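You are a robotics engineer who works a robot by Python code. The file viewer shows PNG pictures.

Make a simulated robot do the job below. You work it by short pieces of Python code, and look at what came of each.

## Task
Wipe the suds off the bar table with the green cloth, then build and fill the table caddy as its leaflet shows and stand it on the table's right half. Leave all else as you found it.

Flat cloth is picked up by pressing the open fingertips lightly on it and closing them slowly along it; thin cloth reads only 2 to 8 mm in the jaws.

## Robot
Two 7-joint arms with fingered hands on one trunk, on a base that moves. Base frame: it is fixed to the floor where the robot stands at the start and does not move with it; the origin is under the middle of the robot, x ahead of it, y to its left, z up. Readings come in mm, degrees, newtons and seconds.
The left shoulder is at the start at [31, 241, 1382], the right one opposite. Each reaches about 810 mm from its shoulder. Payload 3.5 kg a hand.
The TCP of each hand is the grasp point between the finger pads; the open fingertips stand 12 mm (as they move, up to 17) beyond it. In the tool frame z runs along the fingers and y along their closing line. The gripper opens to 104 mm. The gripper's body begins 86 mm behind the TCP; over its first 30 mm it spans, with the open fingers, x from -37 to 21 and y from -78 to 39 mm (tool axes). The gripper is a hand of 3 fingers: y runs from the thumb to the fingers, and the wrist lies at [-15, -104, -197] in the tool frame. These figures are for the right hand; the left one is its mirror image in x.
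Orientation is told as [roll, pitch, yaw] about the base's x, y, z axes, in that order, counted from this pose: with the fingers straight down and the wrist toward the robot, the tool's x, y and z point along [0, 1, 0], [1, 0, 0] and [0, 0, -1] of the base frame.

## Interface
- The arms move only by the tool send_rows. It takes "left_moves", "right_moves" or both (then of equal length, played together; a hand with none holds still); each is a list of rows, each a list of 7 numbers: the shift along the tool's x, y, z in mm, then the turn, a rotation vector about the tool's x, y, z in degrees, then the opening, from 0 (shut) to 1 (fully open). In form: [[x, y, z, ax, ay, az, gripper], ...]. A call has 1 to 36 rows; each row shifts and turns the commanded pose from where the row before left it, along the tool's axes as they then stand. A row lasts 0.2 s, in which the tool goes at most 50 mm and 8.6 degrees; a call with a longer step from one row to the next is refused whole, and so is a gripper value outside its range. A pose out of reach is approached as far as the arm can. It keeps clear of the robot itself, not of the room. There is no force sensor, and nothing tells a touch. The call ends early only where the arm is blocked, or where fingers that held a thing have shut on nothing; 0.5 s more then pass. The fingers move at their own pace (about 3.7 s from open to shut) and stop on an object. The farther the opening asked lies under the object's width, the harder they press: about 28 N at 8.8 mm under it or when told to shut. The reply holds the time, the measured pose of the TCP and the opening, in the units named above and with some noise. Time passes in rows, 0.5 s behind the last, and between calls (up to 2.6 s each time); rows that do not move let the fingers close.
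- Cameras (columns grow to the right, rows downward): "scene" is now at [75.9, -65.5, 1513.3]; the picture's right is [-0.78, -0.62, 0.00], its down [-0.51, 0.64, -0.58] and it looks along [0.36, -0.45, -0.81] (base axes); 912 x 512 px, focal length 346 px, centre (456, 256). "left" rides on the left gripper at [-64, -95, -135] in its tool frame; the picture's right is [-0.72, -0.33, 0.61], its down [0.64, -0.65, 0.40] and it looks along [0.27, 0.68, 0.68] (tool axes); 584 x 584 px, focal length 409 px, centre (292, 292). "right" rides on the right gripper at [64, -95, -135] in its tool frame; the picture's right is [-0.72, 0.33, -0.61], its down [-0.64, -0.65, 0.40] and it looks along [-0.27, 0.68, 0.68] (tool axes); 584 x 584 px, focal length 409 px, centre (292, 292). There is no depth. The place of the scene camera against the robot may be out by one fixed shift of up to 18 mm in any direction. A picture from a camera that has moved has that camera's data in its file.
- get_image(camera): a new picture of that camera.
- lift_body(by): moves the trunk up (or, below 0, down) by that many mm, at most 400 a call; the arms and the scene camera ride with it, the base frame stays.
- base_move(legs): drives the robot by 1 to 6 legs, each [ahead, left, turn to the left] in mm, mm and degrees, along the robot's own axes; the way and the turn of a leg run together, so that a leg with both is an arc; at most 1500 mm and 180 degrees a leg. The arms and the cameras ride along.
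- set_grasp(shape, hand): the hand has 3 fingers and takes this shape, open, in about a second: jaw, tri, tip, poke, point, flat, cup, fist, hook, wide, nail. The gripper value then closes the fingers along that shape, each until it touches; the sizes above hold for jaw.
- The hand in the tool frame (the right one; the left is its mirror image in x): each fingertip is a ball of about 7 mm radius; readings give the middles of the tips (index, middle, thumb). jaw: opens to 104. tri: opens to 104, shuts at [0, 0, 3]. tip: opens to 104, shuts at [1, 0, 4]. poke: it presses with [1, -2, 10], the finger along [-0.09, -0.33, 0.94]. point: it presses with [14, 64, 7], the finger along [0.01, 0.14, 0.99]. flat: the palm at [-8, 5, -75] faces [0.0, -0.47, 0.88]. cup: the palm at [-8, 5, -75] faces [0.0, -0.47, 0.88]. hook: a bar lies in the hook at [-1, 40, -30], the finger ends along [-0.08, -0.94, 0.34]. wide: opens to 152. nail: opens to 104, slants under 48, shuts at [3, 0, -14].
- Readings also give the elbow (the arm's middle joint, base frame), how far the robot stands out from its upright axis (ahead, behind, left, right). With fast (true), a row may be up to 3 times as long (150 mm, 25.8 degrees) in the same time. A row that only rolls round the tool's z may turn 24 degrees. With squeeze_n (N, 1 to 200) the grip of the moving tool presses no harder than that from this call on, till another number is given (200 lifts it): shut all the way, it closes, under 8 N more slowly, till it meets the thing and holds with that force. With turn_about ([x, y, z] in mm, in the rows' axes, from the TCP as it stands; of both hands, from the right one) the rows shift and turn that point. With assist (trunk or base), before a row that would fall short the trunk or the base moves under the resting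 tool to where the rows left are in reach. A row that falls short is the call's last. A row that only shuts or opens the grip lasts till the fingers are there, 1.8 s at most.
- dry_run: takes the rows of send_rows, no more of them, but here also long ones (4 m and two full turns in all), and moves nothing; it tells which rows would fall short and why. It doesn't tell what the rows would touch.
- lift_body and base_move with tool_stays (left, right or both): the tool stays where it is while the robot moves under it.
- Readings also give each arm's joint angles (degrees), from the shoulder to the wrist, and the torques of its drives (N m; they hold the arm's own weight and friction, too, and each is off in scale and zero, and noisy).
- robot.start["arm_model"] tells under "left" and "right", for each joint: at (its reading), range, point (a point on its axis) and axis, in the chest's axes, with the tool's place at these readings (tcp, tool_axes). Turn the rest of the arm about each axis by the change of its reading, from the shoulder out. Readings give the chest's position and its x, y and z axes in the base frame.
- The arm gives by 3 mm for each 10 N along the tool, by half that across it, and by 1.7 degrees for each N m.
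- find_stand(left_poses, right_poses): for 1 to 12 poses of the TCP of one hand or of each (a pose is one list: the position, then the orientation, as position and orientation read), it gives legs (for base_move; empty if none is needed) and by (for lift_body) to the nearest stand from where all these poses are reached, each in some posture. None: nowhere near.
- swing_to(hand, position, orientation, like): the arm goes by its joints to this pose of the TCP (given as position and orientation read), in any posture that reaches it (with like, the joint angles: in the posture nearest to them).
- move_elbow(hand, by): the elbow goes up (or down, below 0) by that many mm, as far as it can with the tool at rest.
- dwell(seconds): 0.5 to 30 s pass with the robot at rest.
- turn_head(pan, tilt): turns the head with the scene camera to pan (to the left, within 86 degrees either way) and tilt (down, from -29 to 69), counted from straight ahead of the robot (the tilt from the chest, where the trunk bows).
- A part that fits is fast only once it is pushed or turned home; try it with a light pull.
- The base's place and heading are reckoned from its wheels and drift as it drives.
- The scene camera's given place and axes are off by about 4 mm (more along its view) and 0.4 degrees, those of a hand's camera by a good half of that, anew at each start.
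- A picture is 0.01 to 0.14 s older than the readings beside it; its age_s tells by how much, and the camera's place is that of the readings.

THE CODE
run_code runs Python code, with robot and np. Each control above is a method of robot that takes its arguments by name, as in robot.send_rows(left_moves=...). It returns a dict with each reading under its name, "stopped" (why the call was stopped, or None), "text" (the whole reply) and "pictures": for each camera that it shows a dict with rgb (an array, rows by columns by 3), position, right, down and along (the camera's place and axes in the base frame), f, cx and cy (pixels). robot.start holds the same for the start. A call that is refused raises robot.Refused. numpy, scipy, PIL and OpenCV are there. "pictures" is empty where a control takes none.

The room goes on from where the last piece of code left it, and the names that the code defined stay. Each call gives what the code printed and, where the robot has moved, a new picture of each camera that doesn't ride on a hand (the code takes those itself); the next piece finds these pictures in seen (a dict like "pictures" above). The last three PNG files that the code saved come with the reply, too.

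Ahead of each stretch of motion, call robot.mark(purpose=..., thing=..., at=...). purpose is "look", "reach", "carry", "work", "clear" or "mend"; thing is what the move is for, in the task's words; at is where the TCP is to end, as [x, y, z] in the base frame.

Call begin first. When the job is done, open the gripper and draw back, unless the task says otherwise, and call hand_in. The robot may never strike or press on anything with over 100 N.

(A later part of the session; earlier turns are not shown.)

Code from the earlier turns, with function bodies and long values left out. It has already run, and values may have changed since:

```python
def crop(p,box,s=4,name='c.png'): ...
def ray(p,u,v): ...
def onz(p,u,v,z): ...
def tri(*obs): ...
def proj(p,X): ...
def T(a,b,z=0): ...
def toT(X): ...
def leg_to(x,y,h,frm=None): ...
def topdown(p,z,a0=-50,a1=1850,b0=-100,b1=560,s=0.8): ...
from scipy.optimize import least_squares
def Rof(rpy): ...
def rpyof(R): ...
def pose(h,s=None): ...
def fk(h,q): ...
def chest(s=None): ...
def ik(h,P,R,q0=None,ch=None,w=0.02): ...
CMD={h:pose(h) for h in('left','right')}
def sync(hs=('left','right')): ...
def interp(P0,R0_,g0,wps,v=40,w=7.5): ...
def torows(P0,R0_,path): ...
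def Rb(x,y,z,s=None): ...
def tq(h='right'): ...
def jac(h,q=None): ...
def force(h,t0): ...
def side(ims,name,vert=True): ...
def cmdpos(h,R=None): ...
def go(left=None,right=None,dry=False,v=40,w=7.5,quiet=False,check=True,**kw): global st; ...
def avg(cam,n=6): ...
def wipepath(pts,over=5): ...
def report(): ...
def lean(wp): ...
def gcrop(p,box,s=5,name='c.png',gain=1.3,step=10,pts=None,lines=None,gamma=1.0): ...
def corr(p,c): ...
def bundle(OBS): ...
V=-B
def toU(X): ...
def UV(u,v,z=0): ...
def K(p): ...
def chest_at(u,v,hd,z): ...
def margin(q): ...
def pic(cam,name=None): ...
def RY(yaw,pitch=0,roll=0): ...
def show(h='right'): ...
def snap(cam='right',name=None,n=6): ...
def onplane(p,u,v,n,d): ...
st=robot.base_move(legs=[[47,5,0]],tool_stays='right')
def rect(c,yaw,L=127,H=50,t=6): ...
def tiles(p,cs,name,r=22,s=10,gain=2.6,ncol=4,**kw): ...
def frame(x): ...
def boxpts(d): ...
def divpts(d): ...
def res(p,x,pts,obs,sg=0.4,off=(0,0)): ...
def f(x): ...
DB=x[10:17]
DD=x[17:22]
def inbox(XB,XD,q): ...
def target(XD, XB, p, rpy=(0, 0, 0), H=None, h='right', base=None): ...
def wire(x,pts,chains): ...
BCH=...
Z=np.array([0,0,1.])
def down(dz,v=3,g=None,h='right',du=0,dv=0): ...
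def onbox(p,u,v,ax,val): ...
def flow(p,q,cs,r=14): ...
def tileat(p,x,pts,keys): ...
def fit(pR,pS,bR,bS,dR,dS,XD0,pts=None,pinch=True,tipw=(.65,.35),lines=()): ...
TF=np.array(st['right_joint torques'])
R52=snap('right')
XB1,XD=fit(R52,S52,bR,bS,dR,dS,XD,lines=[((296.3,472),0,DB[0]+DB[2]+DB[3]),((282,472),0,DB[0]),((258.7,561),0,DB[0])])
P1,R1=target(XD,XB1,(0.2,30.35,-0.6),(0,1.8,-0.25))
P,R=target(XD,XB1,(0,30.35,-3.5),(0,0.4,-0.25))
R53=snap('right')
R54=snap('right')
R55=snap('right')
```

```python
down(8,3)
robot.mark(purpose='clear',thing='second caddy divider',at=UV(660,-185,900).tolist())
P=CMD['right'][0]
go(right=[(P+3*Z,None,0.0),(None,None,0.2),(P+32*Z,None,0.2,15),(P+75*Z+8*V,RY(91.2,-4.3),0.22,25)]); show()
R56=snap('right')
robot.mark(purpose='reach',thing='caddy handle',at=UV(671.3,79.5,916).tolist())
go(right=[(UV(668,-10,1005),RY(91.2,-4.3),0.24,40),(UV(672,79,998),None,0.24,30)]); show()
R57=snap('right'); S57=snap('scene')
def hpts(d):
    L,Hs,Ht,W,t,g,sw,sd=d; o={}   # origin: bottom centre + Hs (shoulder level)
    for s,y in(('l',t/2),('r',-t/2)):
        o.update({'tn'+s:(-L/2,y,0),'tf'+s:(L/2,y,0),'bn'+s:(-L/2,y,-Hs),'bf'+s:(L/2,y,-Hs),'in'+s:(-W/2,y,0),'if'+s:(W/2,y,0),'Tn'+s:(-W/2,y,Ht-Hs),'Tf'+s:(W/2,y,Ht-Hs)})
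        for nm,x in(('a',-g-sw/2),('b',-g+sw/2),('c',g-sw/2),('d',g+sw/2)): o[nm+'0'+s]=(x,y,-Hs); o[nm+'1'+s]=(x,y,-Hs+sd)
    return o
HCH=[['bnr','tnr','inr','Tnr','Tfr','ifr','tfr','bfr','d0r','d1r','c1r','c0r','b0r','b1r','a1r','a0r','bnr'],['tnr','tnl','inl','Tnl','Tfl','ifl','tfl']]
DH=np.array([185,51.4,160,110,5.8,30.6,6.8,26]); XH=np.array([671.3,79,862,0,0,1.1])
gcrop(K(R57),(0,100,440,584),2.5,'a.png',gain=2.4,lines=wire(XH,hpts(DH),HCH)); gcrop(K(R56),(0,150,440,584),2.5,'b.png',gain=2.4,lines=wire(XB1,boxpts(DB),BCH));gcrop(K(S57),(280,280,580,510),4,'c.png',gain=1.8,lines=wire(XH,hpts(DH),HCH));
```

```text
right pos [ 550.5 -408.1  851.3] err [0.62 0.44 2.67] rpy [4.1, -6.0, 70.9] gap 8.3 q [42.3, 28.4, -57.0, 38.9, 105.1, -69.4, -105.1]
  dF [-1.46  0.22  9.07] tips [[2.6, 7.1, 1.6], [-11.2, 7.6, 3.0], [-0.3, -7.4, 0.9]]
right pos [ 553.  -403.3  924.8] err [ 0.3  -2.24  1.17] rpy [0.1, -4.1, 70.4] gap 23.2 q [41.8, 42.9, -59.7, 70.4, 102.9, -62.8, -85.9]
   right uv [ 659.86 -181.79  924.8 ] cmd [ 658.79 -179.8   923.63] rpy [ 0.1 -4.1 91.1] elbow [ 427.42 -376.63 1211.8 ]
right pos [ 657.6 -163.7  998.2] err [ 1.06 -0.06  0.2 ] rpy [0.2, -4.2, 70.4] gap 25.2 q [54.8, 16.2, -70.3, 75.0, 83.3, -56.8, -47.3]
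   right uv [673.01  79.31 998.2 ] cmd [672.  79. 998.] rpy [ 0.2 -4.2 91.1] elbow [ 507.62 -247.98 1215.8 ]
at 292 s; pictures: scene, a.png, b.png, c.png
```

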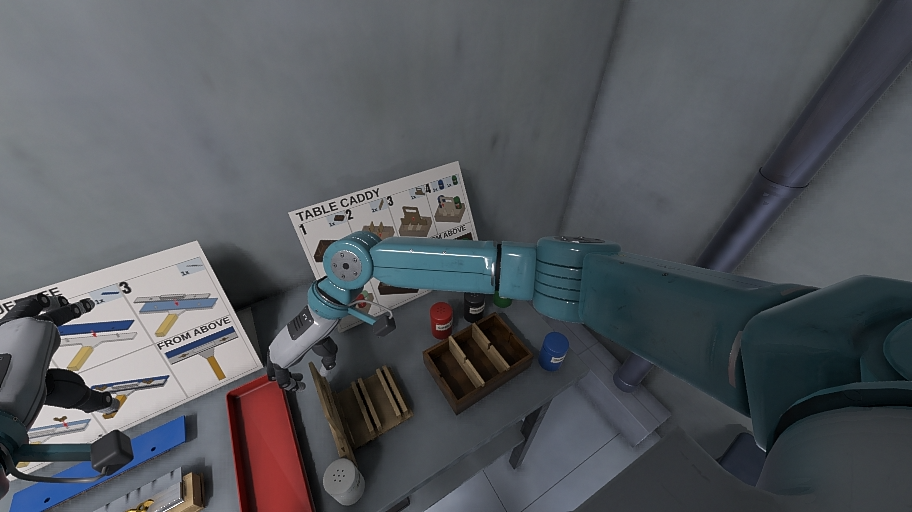

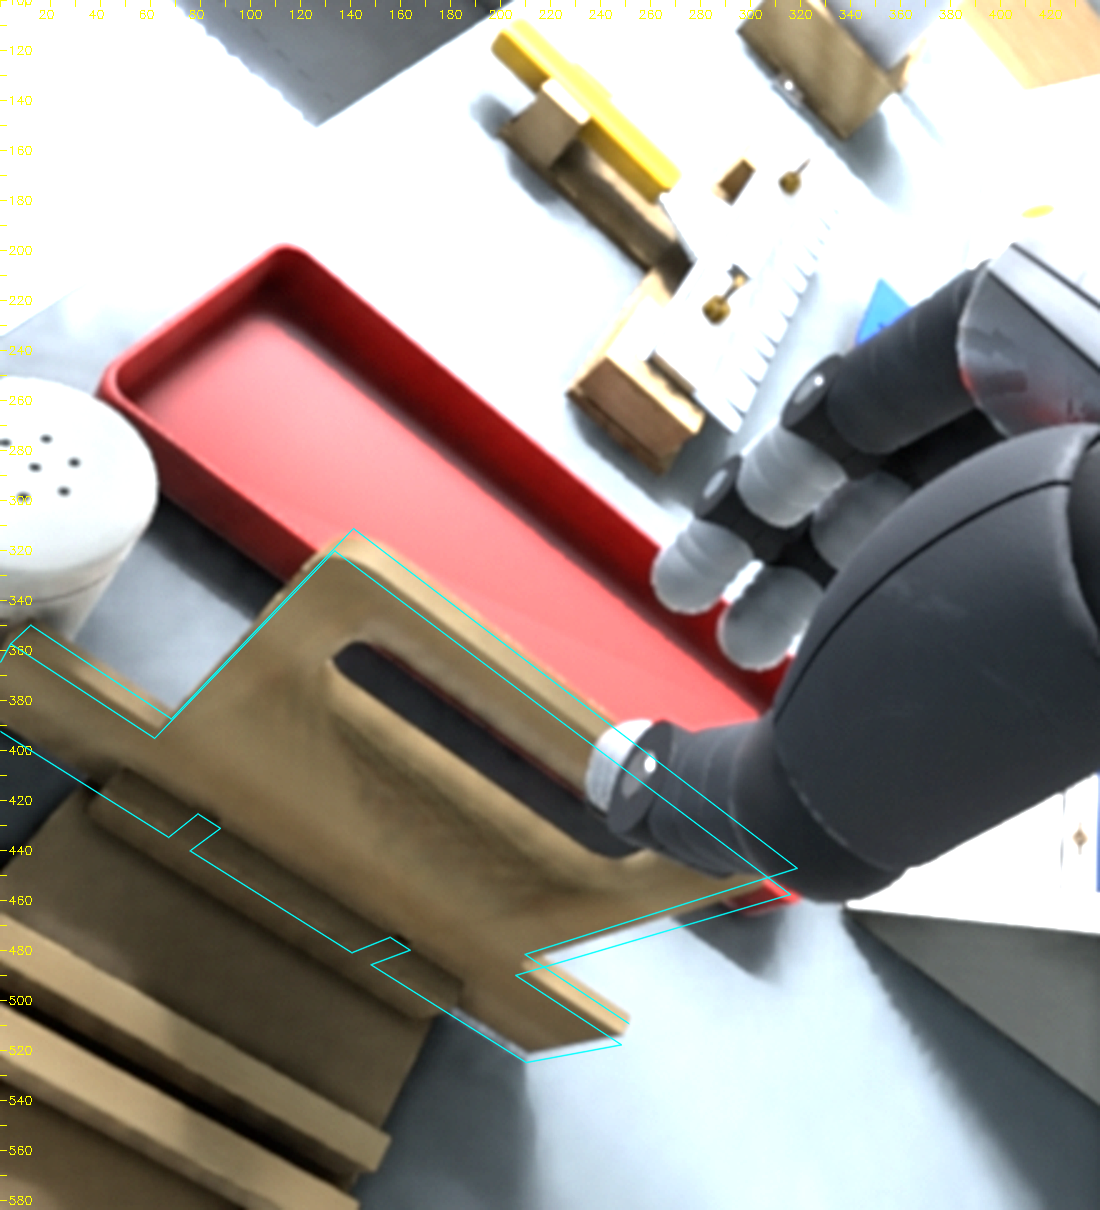

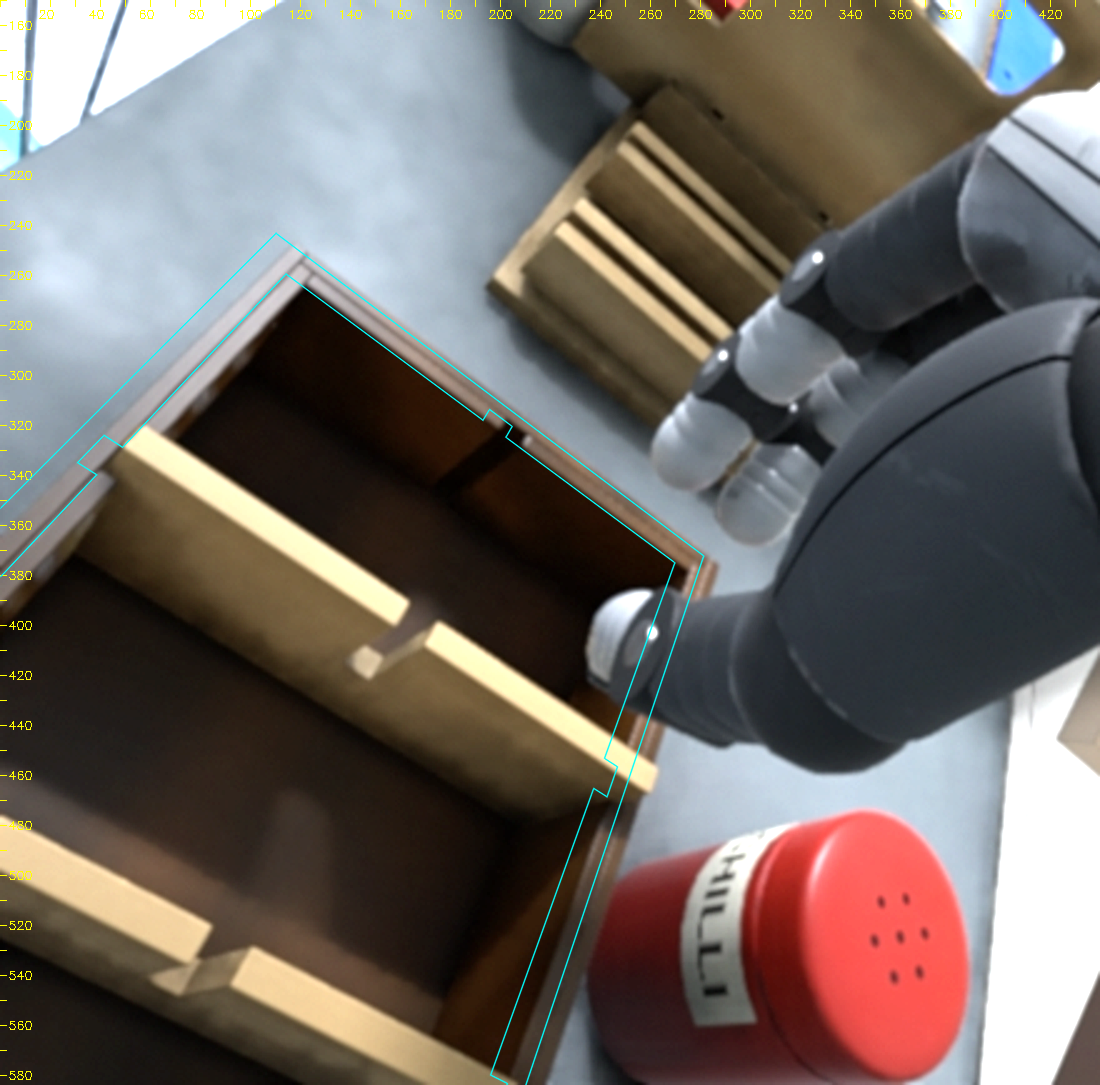

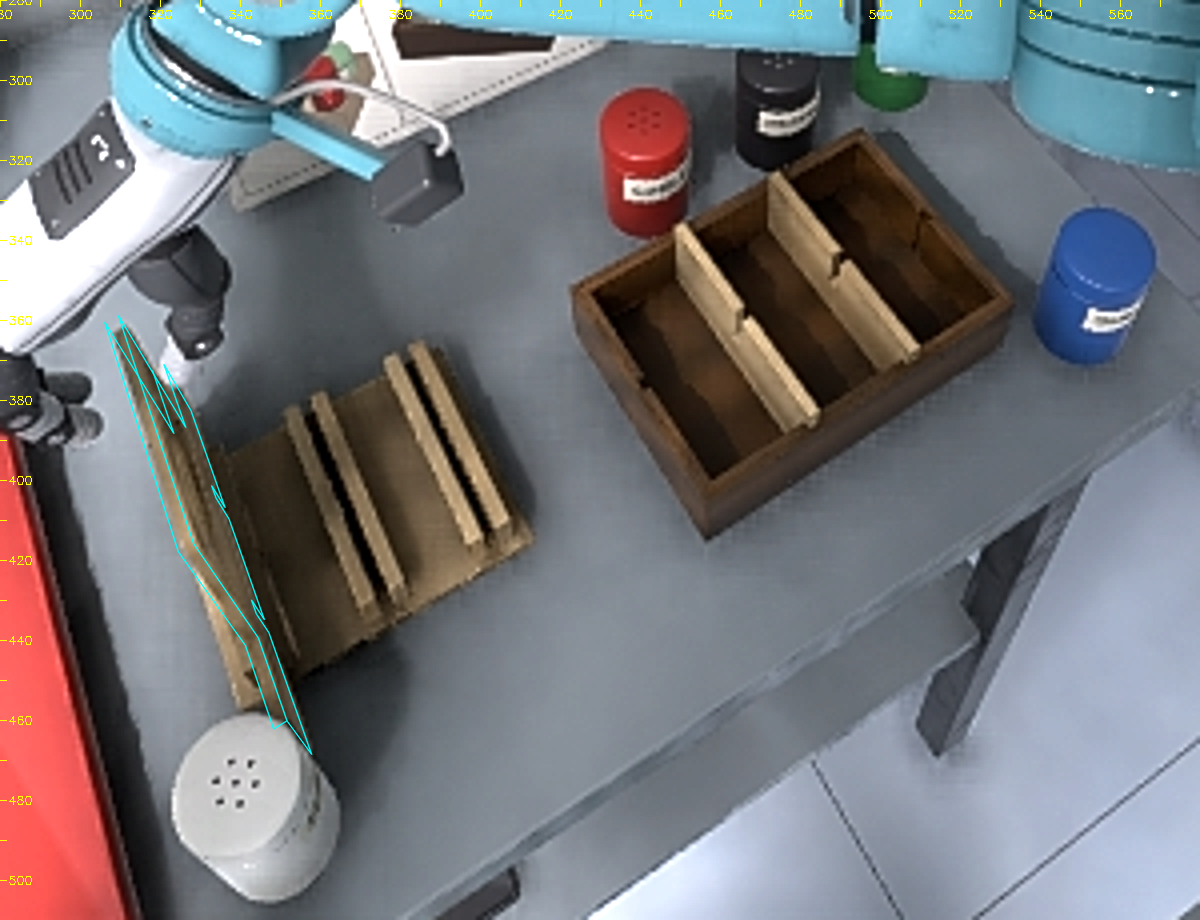

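```python
TF=np.array(st['right_joint torques'])
go(right=[(UV(670.8,79.6,960),None,0.22,18),(UV(670.8,79.6,915),None,0.17,15)]); show(); tq()
R58=snap('right')
go(right=[(None,None,0.1),(None,None,0.0),(None,None,0.0)]); show(); tq()
R59=snap('right'); S59=snap('scene')
XH=np.array([671.3,80,862,0,0,1.1])
side([gcrop(K(p),(0,60,420,560),2.2,None,gain=2.2,lines=wire(XH,hpts(DH),HCH)) for p in (R58,R59)],'a.png',False)
```

```text
right pos [ 655.1 -163.6  915.4] err [-0.53 -0.95  0.4 ] rpy [0.2, -4.3, 70.4] gap 17.7 q [48.2, 10.3, -69.7, 59.5, 84.8, -51.5, -61.9]
   right uv [670.64  78.52 915.4 ] cmd [670.8  79.6 915. ] rpy [ 0.2 -4.3 91.1] elbow [ 489.88 -216.3  1187.9 ]
  tq [12.14, -1.46, 3.64, 3.49, 0.49, 0.25, 0.08] tips [[5.6, 11.2, 2.7], [-10.9, 13.4, 3.4], [0.9, -7.6, -0.5]]
right pos [ 654.8 -163.5  915.8] err [-0.83 -0.85  0.8 ] rpy [0.2, -4.3, 70.4] gap 8.5 q [48.2, 10.3, -69.7, 59.6, 84.8, -51.6, -61.9]
   right uv [670.32  78.51 915.8 ] cmd [670.8  79.6 915. ] rpy [ 0.2 -4.3 91.1] elbow [ 489.04 -216.62 1186.2 ]
  tq [12.97, -1.5, 4.18, 3.02, 0.45, 0.24, 0.01] tips [[1.3, 8.2, 1.7], [-11.1, 9.0, 2.8], [-1.5, -6.4, -0.2]]
at 296 s; pictures: scene, a.png
```

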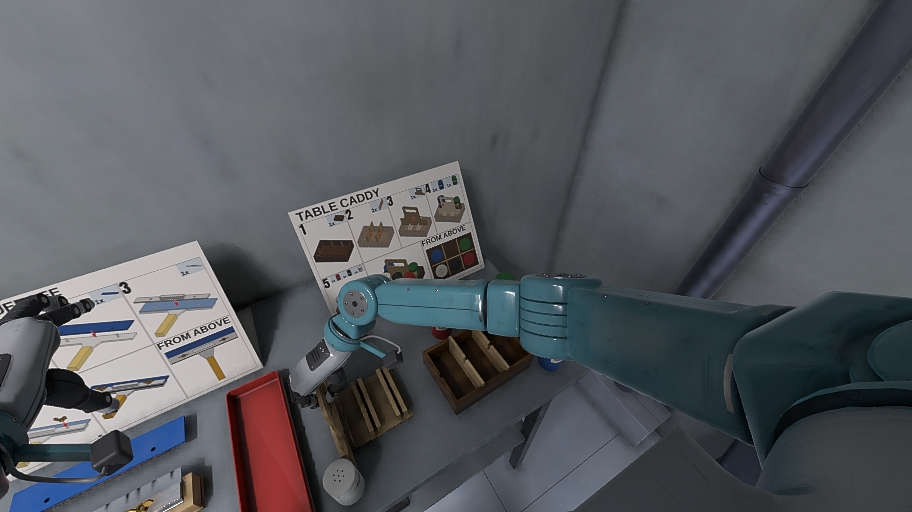

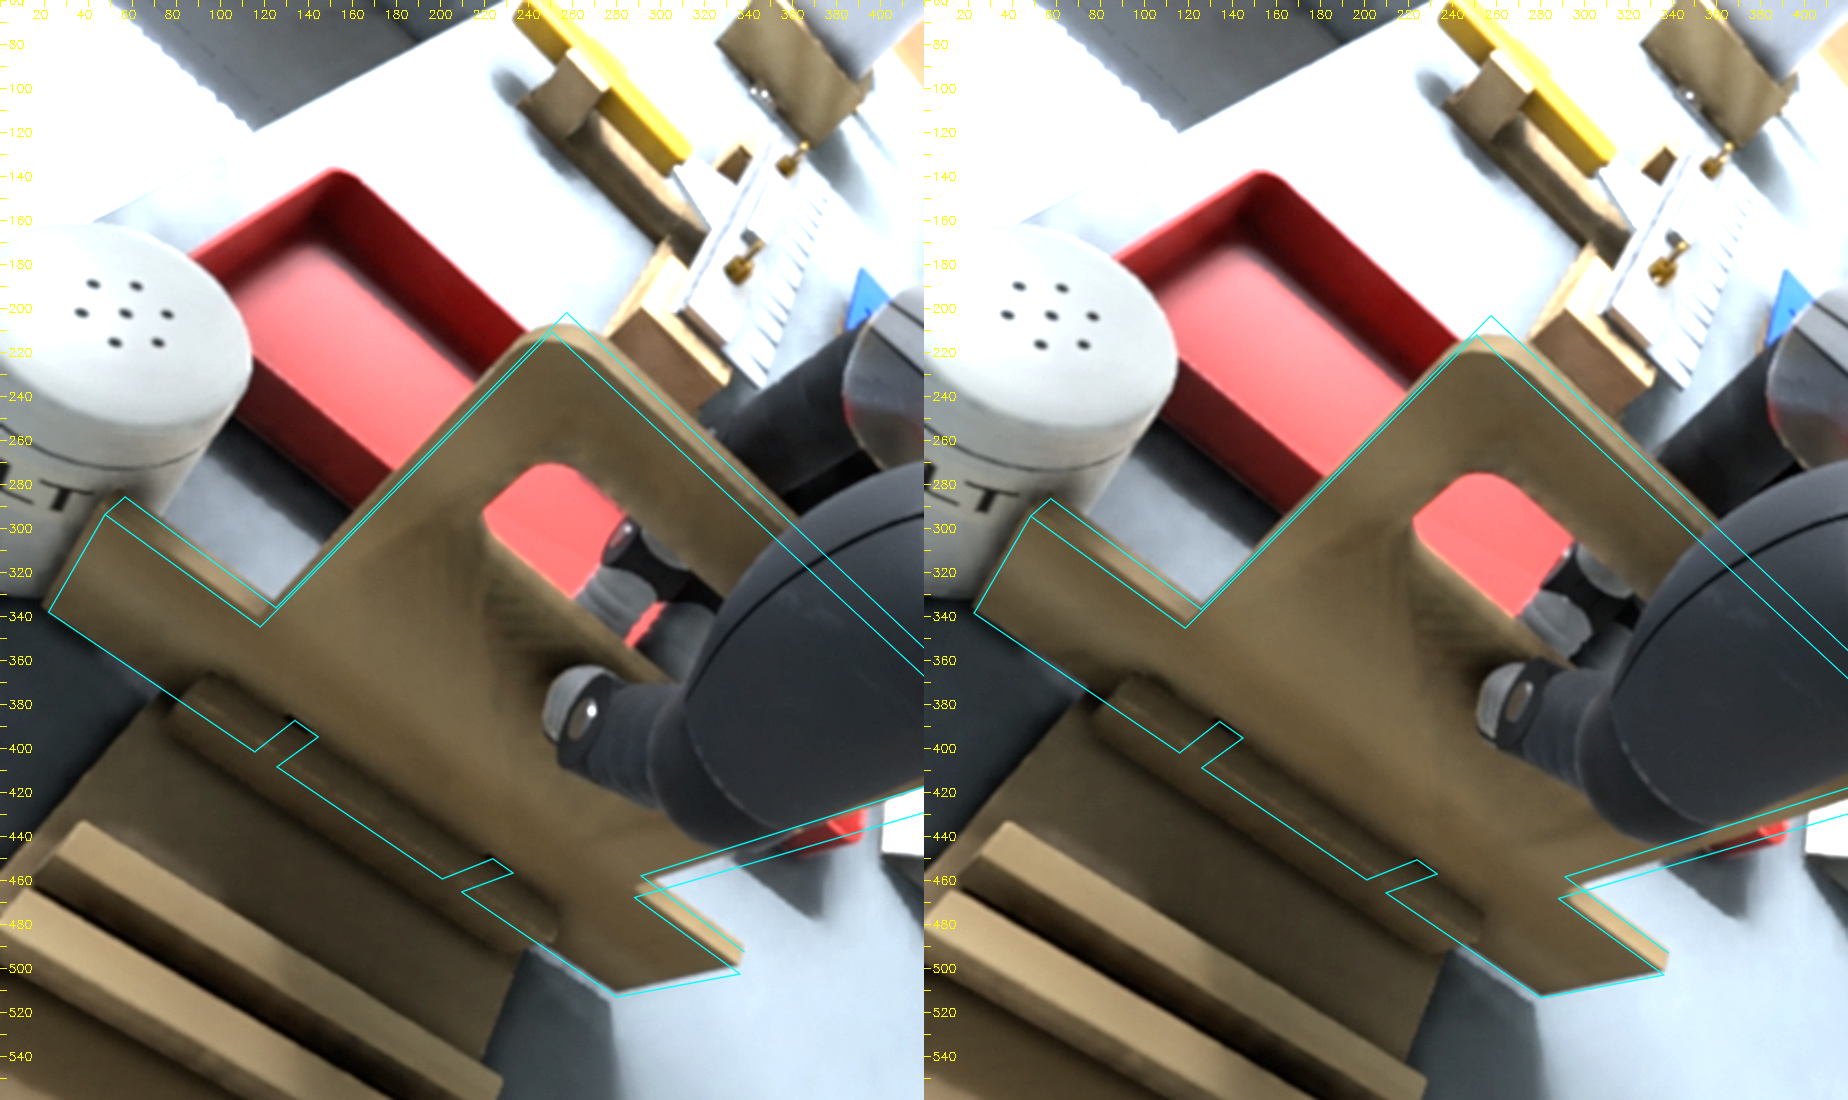

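```python
robot.mark(purpose='carry',thing='caddy handle',at=UV(642,-219.5,916).tolist())
wp=[(UV(673.5,79.6,925),None,0,8),(UV(675,79,950),None,0,12),(UV(678,65,1003),None,0,18),(UV(660,-120,1005),RY(30,-4.3),0,25),(UV(642,-219,985),RY(3.9,-4.3),0,20)]
if go(right=wp,dry=True,w=6): go(right=wp,w=6); show(); tq()
R60=snap('right'); S60=snap('scene')
gcrop(K(R60),(0,150,440,584),3,'a.png',gain=2.4,gamma=.8); gcrop(K(S60),(400,260,580,430),7,'b.png',gain=1.8);
```

```text
26 rows (step 1 ) ['every row is in reach']
right pos [ 524.8 -432.4  984.9] err [ 1.66 -0.61 -0.1 ] rpy [-0.2, -4.1, -16.7] gap 7.2 q [18.5, 58.9, -47.8, 119.8, 16.4, -57.2, 57.4]
   right uv [ 643.76 -218.98  984.9 ] cmd [ 642. -219.  985.] rpy [-0.2 -4.1  4. ] elbow [ 331.94 -435.7  1221.9 ]
  tq [7.07, 6.91, 4.62, 2.87, -0.41, 0.34, 0.0] tips [[3.2, 9.7, 3.2], [-11.2, 7.3, 2.5], [0.3, -5.3, 1.2]]
at 301 s; pictures: scene, a.png, b.png
```

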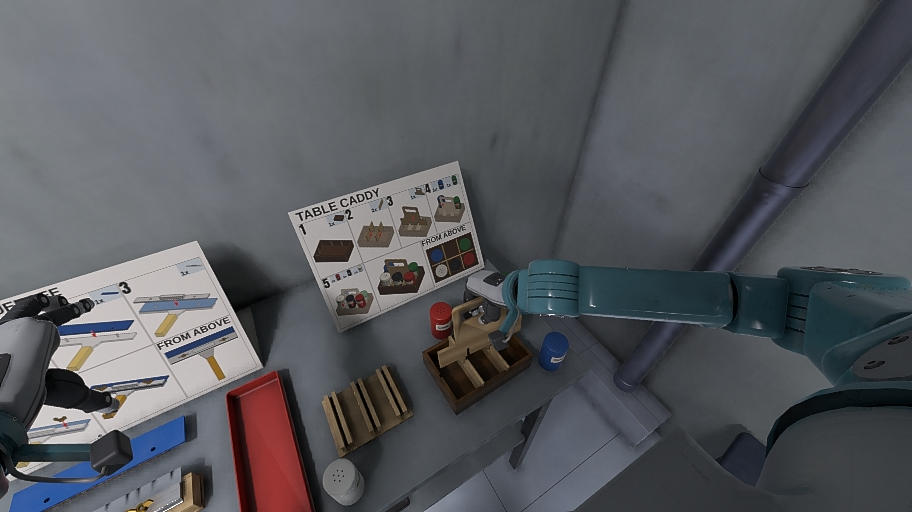

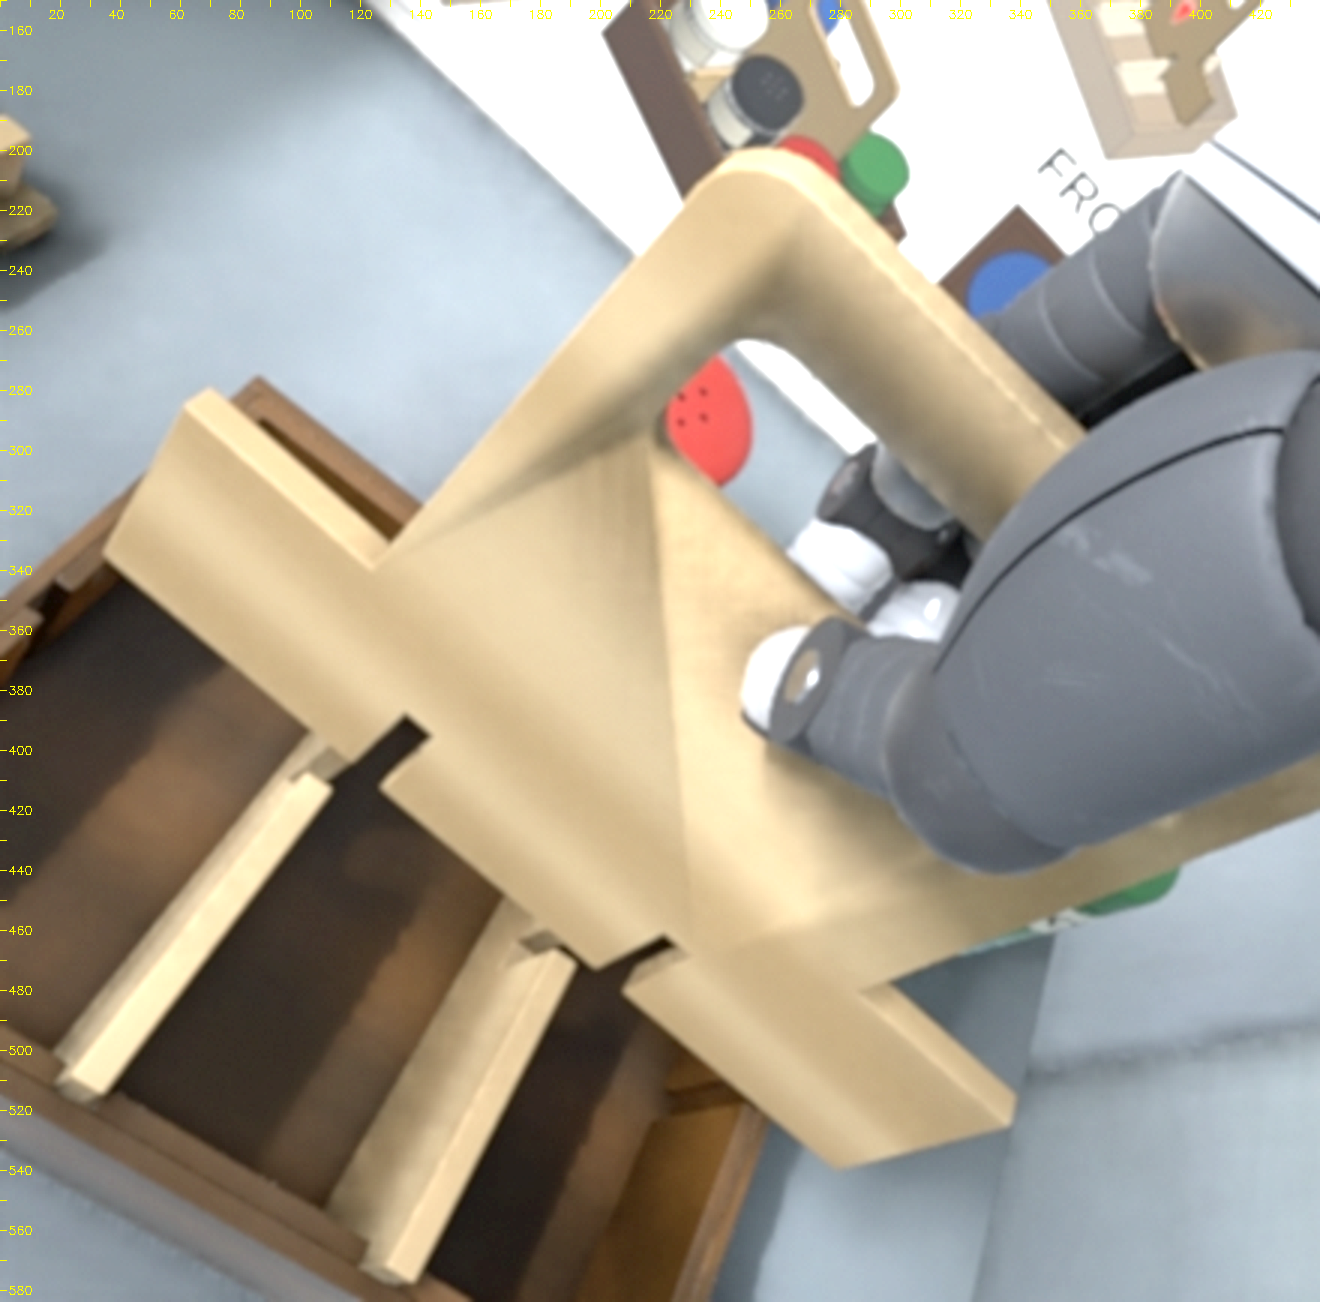

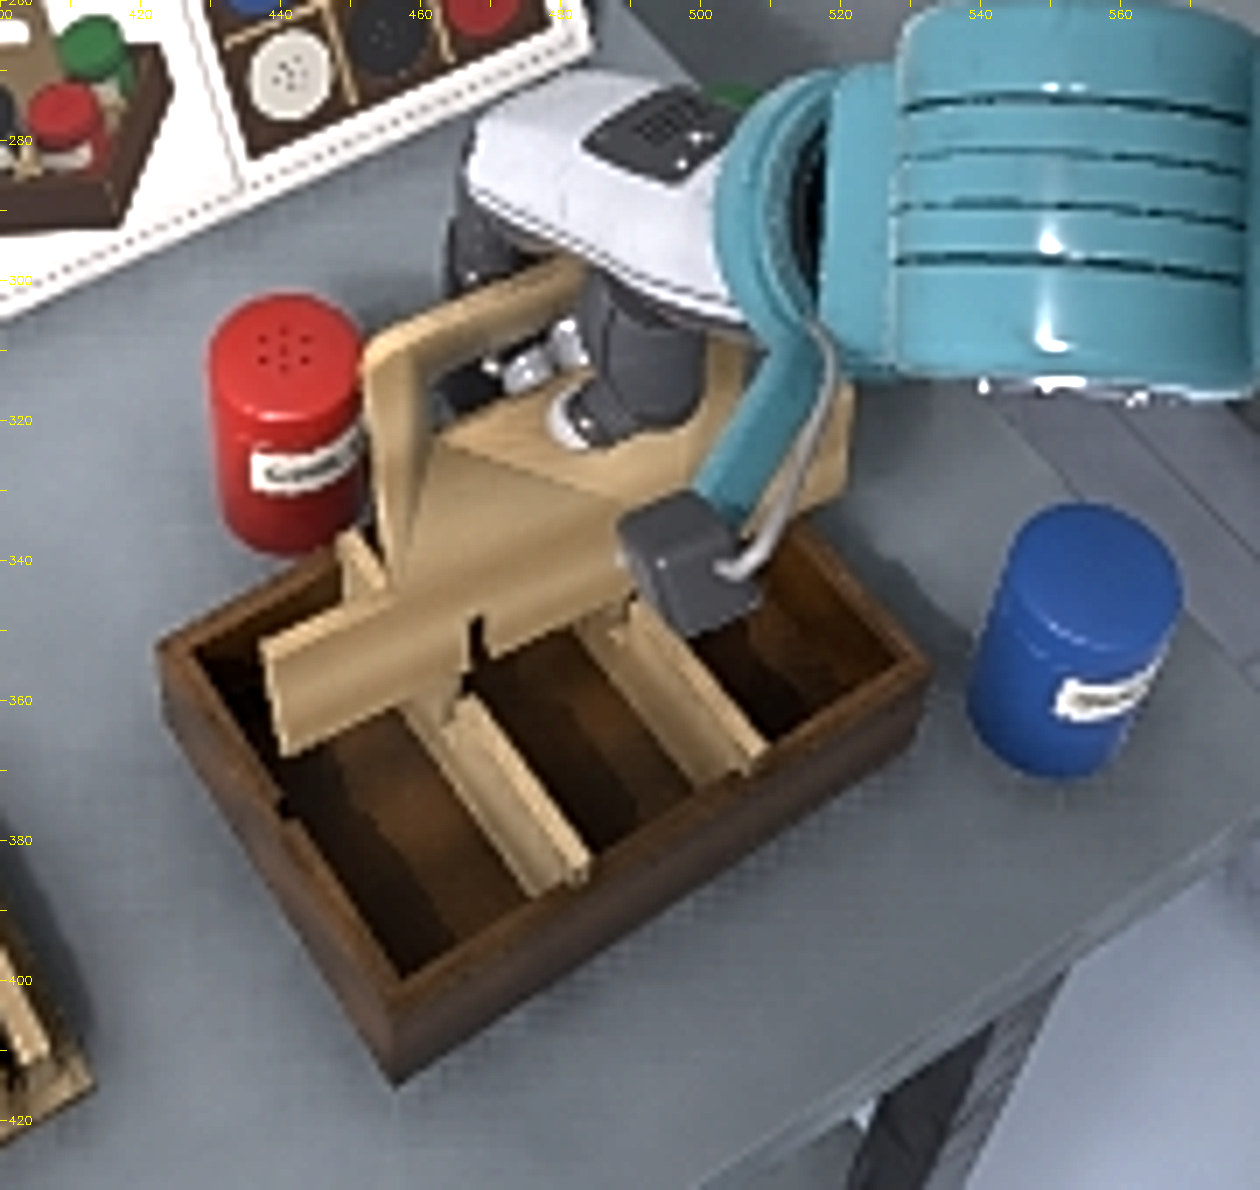

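```python
tiles(R60,[(24,345),(74,284),(112,405),(132,335),(192,470),(240,520),(282,535),(330,518),(30,510),(130,562),(140,398),(222,468)],'a.png',gain=2.2,gamma=.8,s=9)
```

```text
at 301 s; pictures: a.png
```

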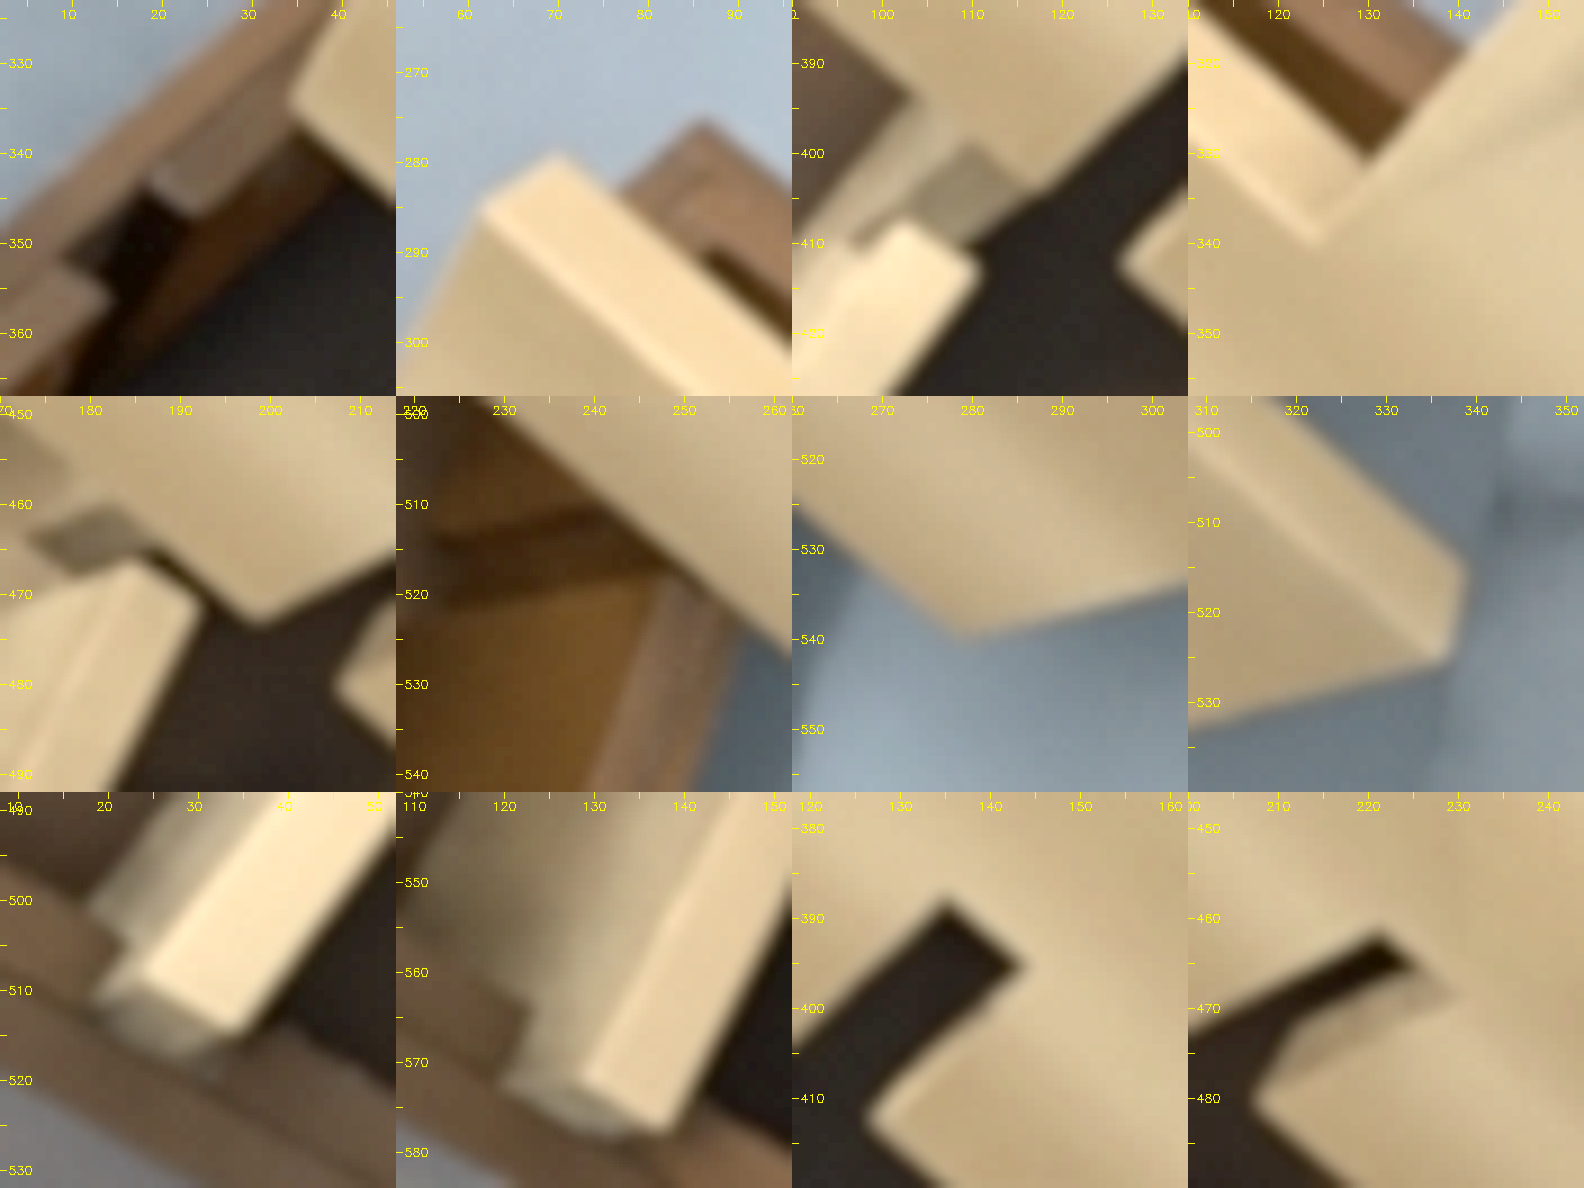

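```python
_boxpts=boxpts
DT=9.5
def boxpts(d,dt=None):
    o=_boxpts(d); dt=DT if dt is None else dt
    for n,y in(('DL',d[4]),('DR',-d[4])):
        for k,p in divpts(DD).items(): o[n+k]=(p[0],p[1]+y,p[2]+dt)
    return o
bR={'Lno':(8.7,351.5),'Lni':(15,356),'Lfo':(18.3,343),'Lfi':(24,347.5),'FLo':(86.3,274.3),'Rni':(247.3,517.3),'DLsnl':(102.3,407),'DLsnr':(111.3,412.7),'DLtnl':(23.5,508.7),'DLtnr':(34.3,515.2),'DRsnl':(184.7,465.7),'DRsnr':(192.8,471.2),'DRtnl':(128.5,572.5),'DRtnr':(138,578.3)}
ln=[((250.3,542),1,-DB[1]-DB[2]-DB[3]),((238.5,542),1,-DB[1])]
hR={'bnr':(33.8,334.8),'tnr':(61,285.5),'tnl':(70.2,278.2),'inr':(124,340),'a0r':(117.3,404.7),'b0r':(125.8,412.5),'a1r':(135.3,387.2),'b1r':(144.3,395.3),'c0r':(198.5,473.7),'d0r':(206.8,480.5),'c1r':(221.7,461),'d1r':(230.5,468.5),'bfr':(279.3,540.3),'tfr':(336.7,525.7),'tfl':(339.2,515.7)}
hS={'bnr':(440.3,368.3),'tnr':(438.5,355.2),'tnl':(436.8,352.7),'bfr':(521.2,330),'a1r':(466.7,349),'b0r':(470,354.2)}
bS={'FLo':(422,352.3),'NLo':(456.6,403.3),'NRo':(533.3,355),'NLb':(456.7,415.3),'NLi':(458,399.6),'NRi':(528,354.3),'FLi':(427.8,354.3)}
for L in (184,184.8,185.6):
    DH=np.array([L,51.4,160,110,5.8,30.6,6.8,26])
    XB1,XH=fit(R60,S60,bR,bS,hR,hS,[645,-220,930,0,0,-90],pts=hpts(DH),lines=ln,tipw=(.7,.3))
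    print([inbox(XB1,XH,(sx*DH[0]/2,0,z)) for z in(-DH[1],0) for sx in(-1,1)])
print(dict(zip(hR,(res(K(R60),XH,hpts(DH),hR)*.4).reshape(-1,2).round(1).tolist()))); print(dict(zip(bR,(res(K(R60),XB1,boxpts(DB),bR)*.4).reshape(-1,2).round(1).tolist())))
```

```text
rms 1.71 max 5.6 box [ 642.14 -217.38  854.04    0.13    0.44    2.78] part [ 640.69 -218.96  932.88   -3.17   -3.14  -93.23] off [-0.05 -0.77] [2.9]
[array([ 4.79, 87.4 , 22.4 ]), array([-14.51, -95.29,  32.74]), array([ 7.53, 90.01, 73.66]), array([-11.78, -92.68,  84.  ])]
rms 1.65 max 5.5 box [ 642.15 -217.38  854.04    0.12    0.43    2.78] part [ 641.09 -219.14  932.15   -3.27   -3.15  -93.24] off [ 0.   -0.79] [2.22]
[array([ 5.16, 87.59, 21.64]), array([-14.26, -95.9 ,  32.06]), array([ 7.98, 90.2 , 72.9 ]), array([-11.44, -93.28,  83.32])]
rms 1.63 max 5.5 box [ 642.15 -217.38  854.03    0.12    0.43    2.78] part [ 641.5  -219.33  931.42   -3.36   -3.17  -93.25] off [ 0.05 -0.81] [1.55]
[array([ 5.53, 87.77, 20.88]), array([-14.  , -96.5 ,  31.38]), array([ 8.44, 90.38, 72.13]), array([-11.09, -93.89,  82.63])]
{'bnr': [-0.1, -0.2], 'tnr': [-0.2, -0.8], 'tnl': [0.1, 0.5], 'inr': [-1.0, -1.0], 'a0r': [0.1, 0.4], 'b0r': [0.9, 0.4], 'a1r': [0.3, 0.4], 'b1r': [1.2, 0.8], 'c0r': [-0.2, -0.6], 'd0r': [0.1, -0.1], 'c1r': [-0.4, 0.0], 'd1r': [-0.1, 0.3], 'bfr': [-0.7, 0.4], 'tfr': [-0.2, -0.0], 'tfl': [-0.0, -0.3]}
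{'Lno': [-0.0, -0.2], 'Lni': [-0.3, -0.5], 'Lfo': [0.2, -0.5], 'Lfi': [0.4, -0.8], 'FLo': [0.0, 0.3], 'Rni': [0.9, 0.5], 'DLsnl': [0.4, 1.2], 'DLsnr': [-0.5, 1.2], 'DLtnl': [0.4, 1.2], 'DLtnr': [0.1, 0.8], 'DRsnl': [-0.3, -0.2], 'DRsnr': [-1.3, -0.7], 'DRtnl': [-0.1, -1.1], 'DRtnr': [-0.6, -1.6]}
at 301 s; pictures: none, as the robot has not moved
```

```python
kR,kS=K(R60),K(S60); Ph,Rh=pose('right'); tp=np.array(st['right_fingertips']); mid=Ph+Rh@((tp[0]*.7+tp[1]*.3+tp[2])/2)
def f(x):
    xb=x[:6]; xd=x[6:12]; off=x[12:14]; db=x[14:21]; dh=x[21:29]; dt=x[29]; c,R=frame(xd); bp=boxpts(db,dt)
    return np.r_[res(kR,xb,bp,bR),res(kS,xb,bp,bS,0.4,off),res(kR,xd,hpts(dh),hR),res(kS,xd,hpts(dh),hS,0.4,off),off,xb[3:5]/0.2,(xb[2]-853.5)/1.0,(R.T@(mid-c))[1]/0.8,(db-DB)/[.3,.4,.2,.2,.4,.2,1],(dh-[184.8,51.4,160,110,5.8,30.8,6.8,26])/[1,.5,1,2,.2,.5,.3,1],(dt-9.5)/1,(db[1]+db[2]-dh[0]/2-0.45)/0.15,(db[4]-dh[5])/0.3]
s=least_squares(f,np.r_[XB1,XH,0,0,DB,DH,DT]); x=s.x; print(np.sqrt(np.mean(s.fun**2)),x)
XB1,XH,DB,DH,DT=x[:6],x[6:12],x[14:21],x[21:29],x[29]; XB=XB1.copy()
print([inbox(XB1,XH,(sx*DH[0]/2,0,z)) for z in(-DH[1],0) for sx in(-1,1)])
P,R=target(XH,XB1,(0,0,DT+4),(0,0,-90),H=DH[1]); print(toU(P),rpyof(R))
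go(right=[(P,R,0,4)],w=1.8); show(); tq()
R61=snap('right'); S61=snap('scene')
HT=[(30,338),(74,284),(120,402),(202,470),(275,535),(330,518)]
tiles(R61,HT+tileat(R61,XB1,boxpts(DB),['DLtnl','DRtnl']),'a.png',gain=2.2,gamma=.8); gcrop(K(S61),(410,300,550,425),10,'b.png',gain=2);
```

```text
1.121547206459863 [ 642.06 -217.3   853.66    0.21    0.12    2.73  641.23 -218.89  931.9
   -3.35   -3.46  -93.39    0.1    -0.83   58.66   88.77    3.94    3.65
   30.95    6.84   50.1   184.84   51.26  160.    107.93    5.79   30.77
    6.5    25.98   10.91]
[array([ 5.57, 87.51, 21.27]), array([-14.12, -95.9 ,  33.05]), array([ 8.78, 90.45, 72.35]), array([-10.92, -92.96,  84.12])]
[ 640.17 -221.1   972.78] [  3.25  -7.96 -10.94]
right pos [ 522.1 -434.5  973. ] err [ 1.41 -1.39  0.22] rpy [3.4, -7.6, -10.9] gap 6.2 q [14.9, 62.7, -47.7, 116.8, 16.3, -42.0, 56.0]
   right uv [ 641.98 -221.9   973.  ] cmd [ 640.17 -221.1   972.78] rpy [ 3.4 -7.6  9.8] elbow [ 318.46 -446.13 1235.8 ]
  tq [5.97, 8.08, 5.19, 3.07, -0.37, 0.52, 0.1] tips [[6.8, 9.5, 3.2], [-12.2, 7.9, 3.7], [1.6, -5.7, 0.8]]
at 303 s; pictures: scene, a.png, b.png
```

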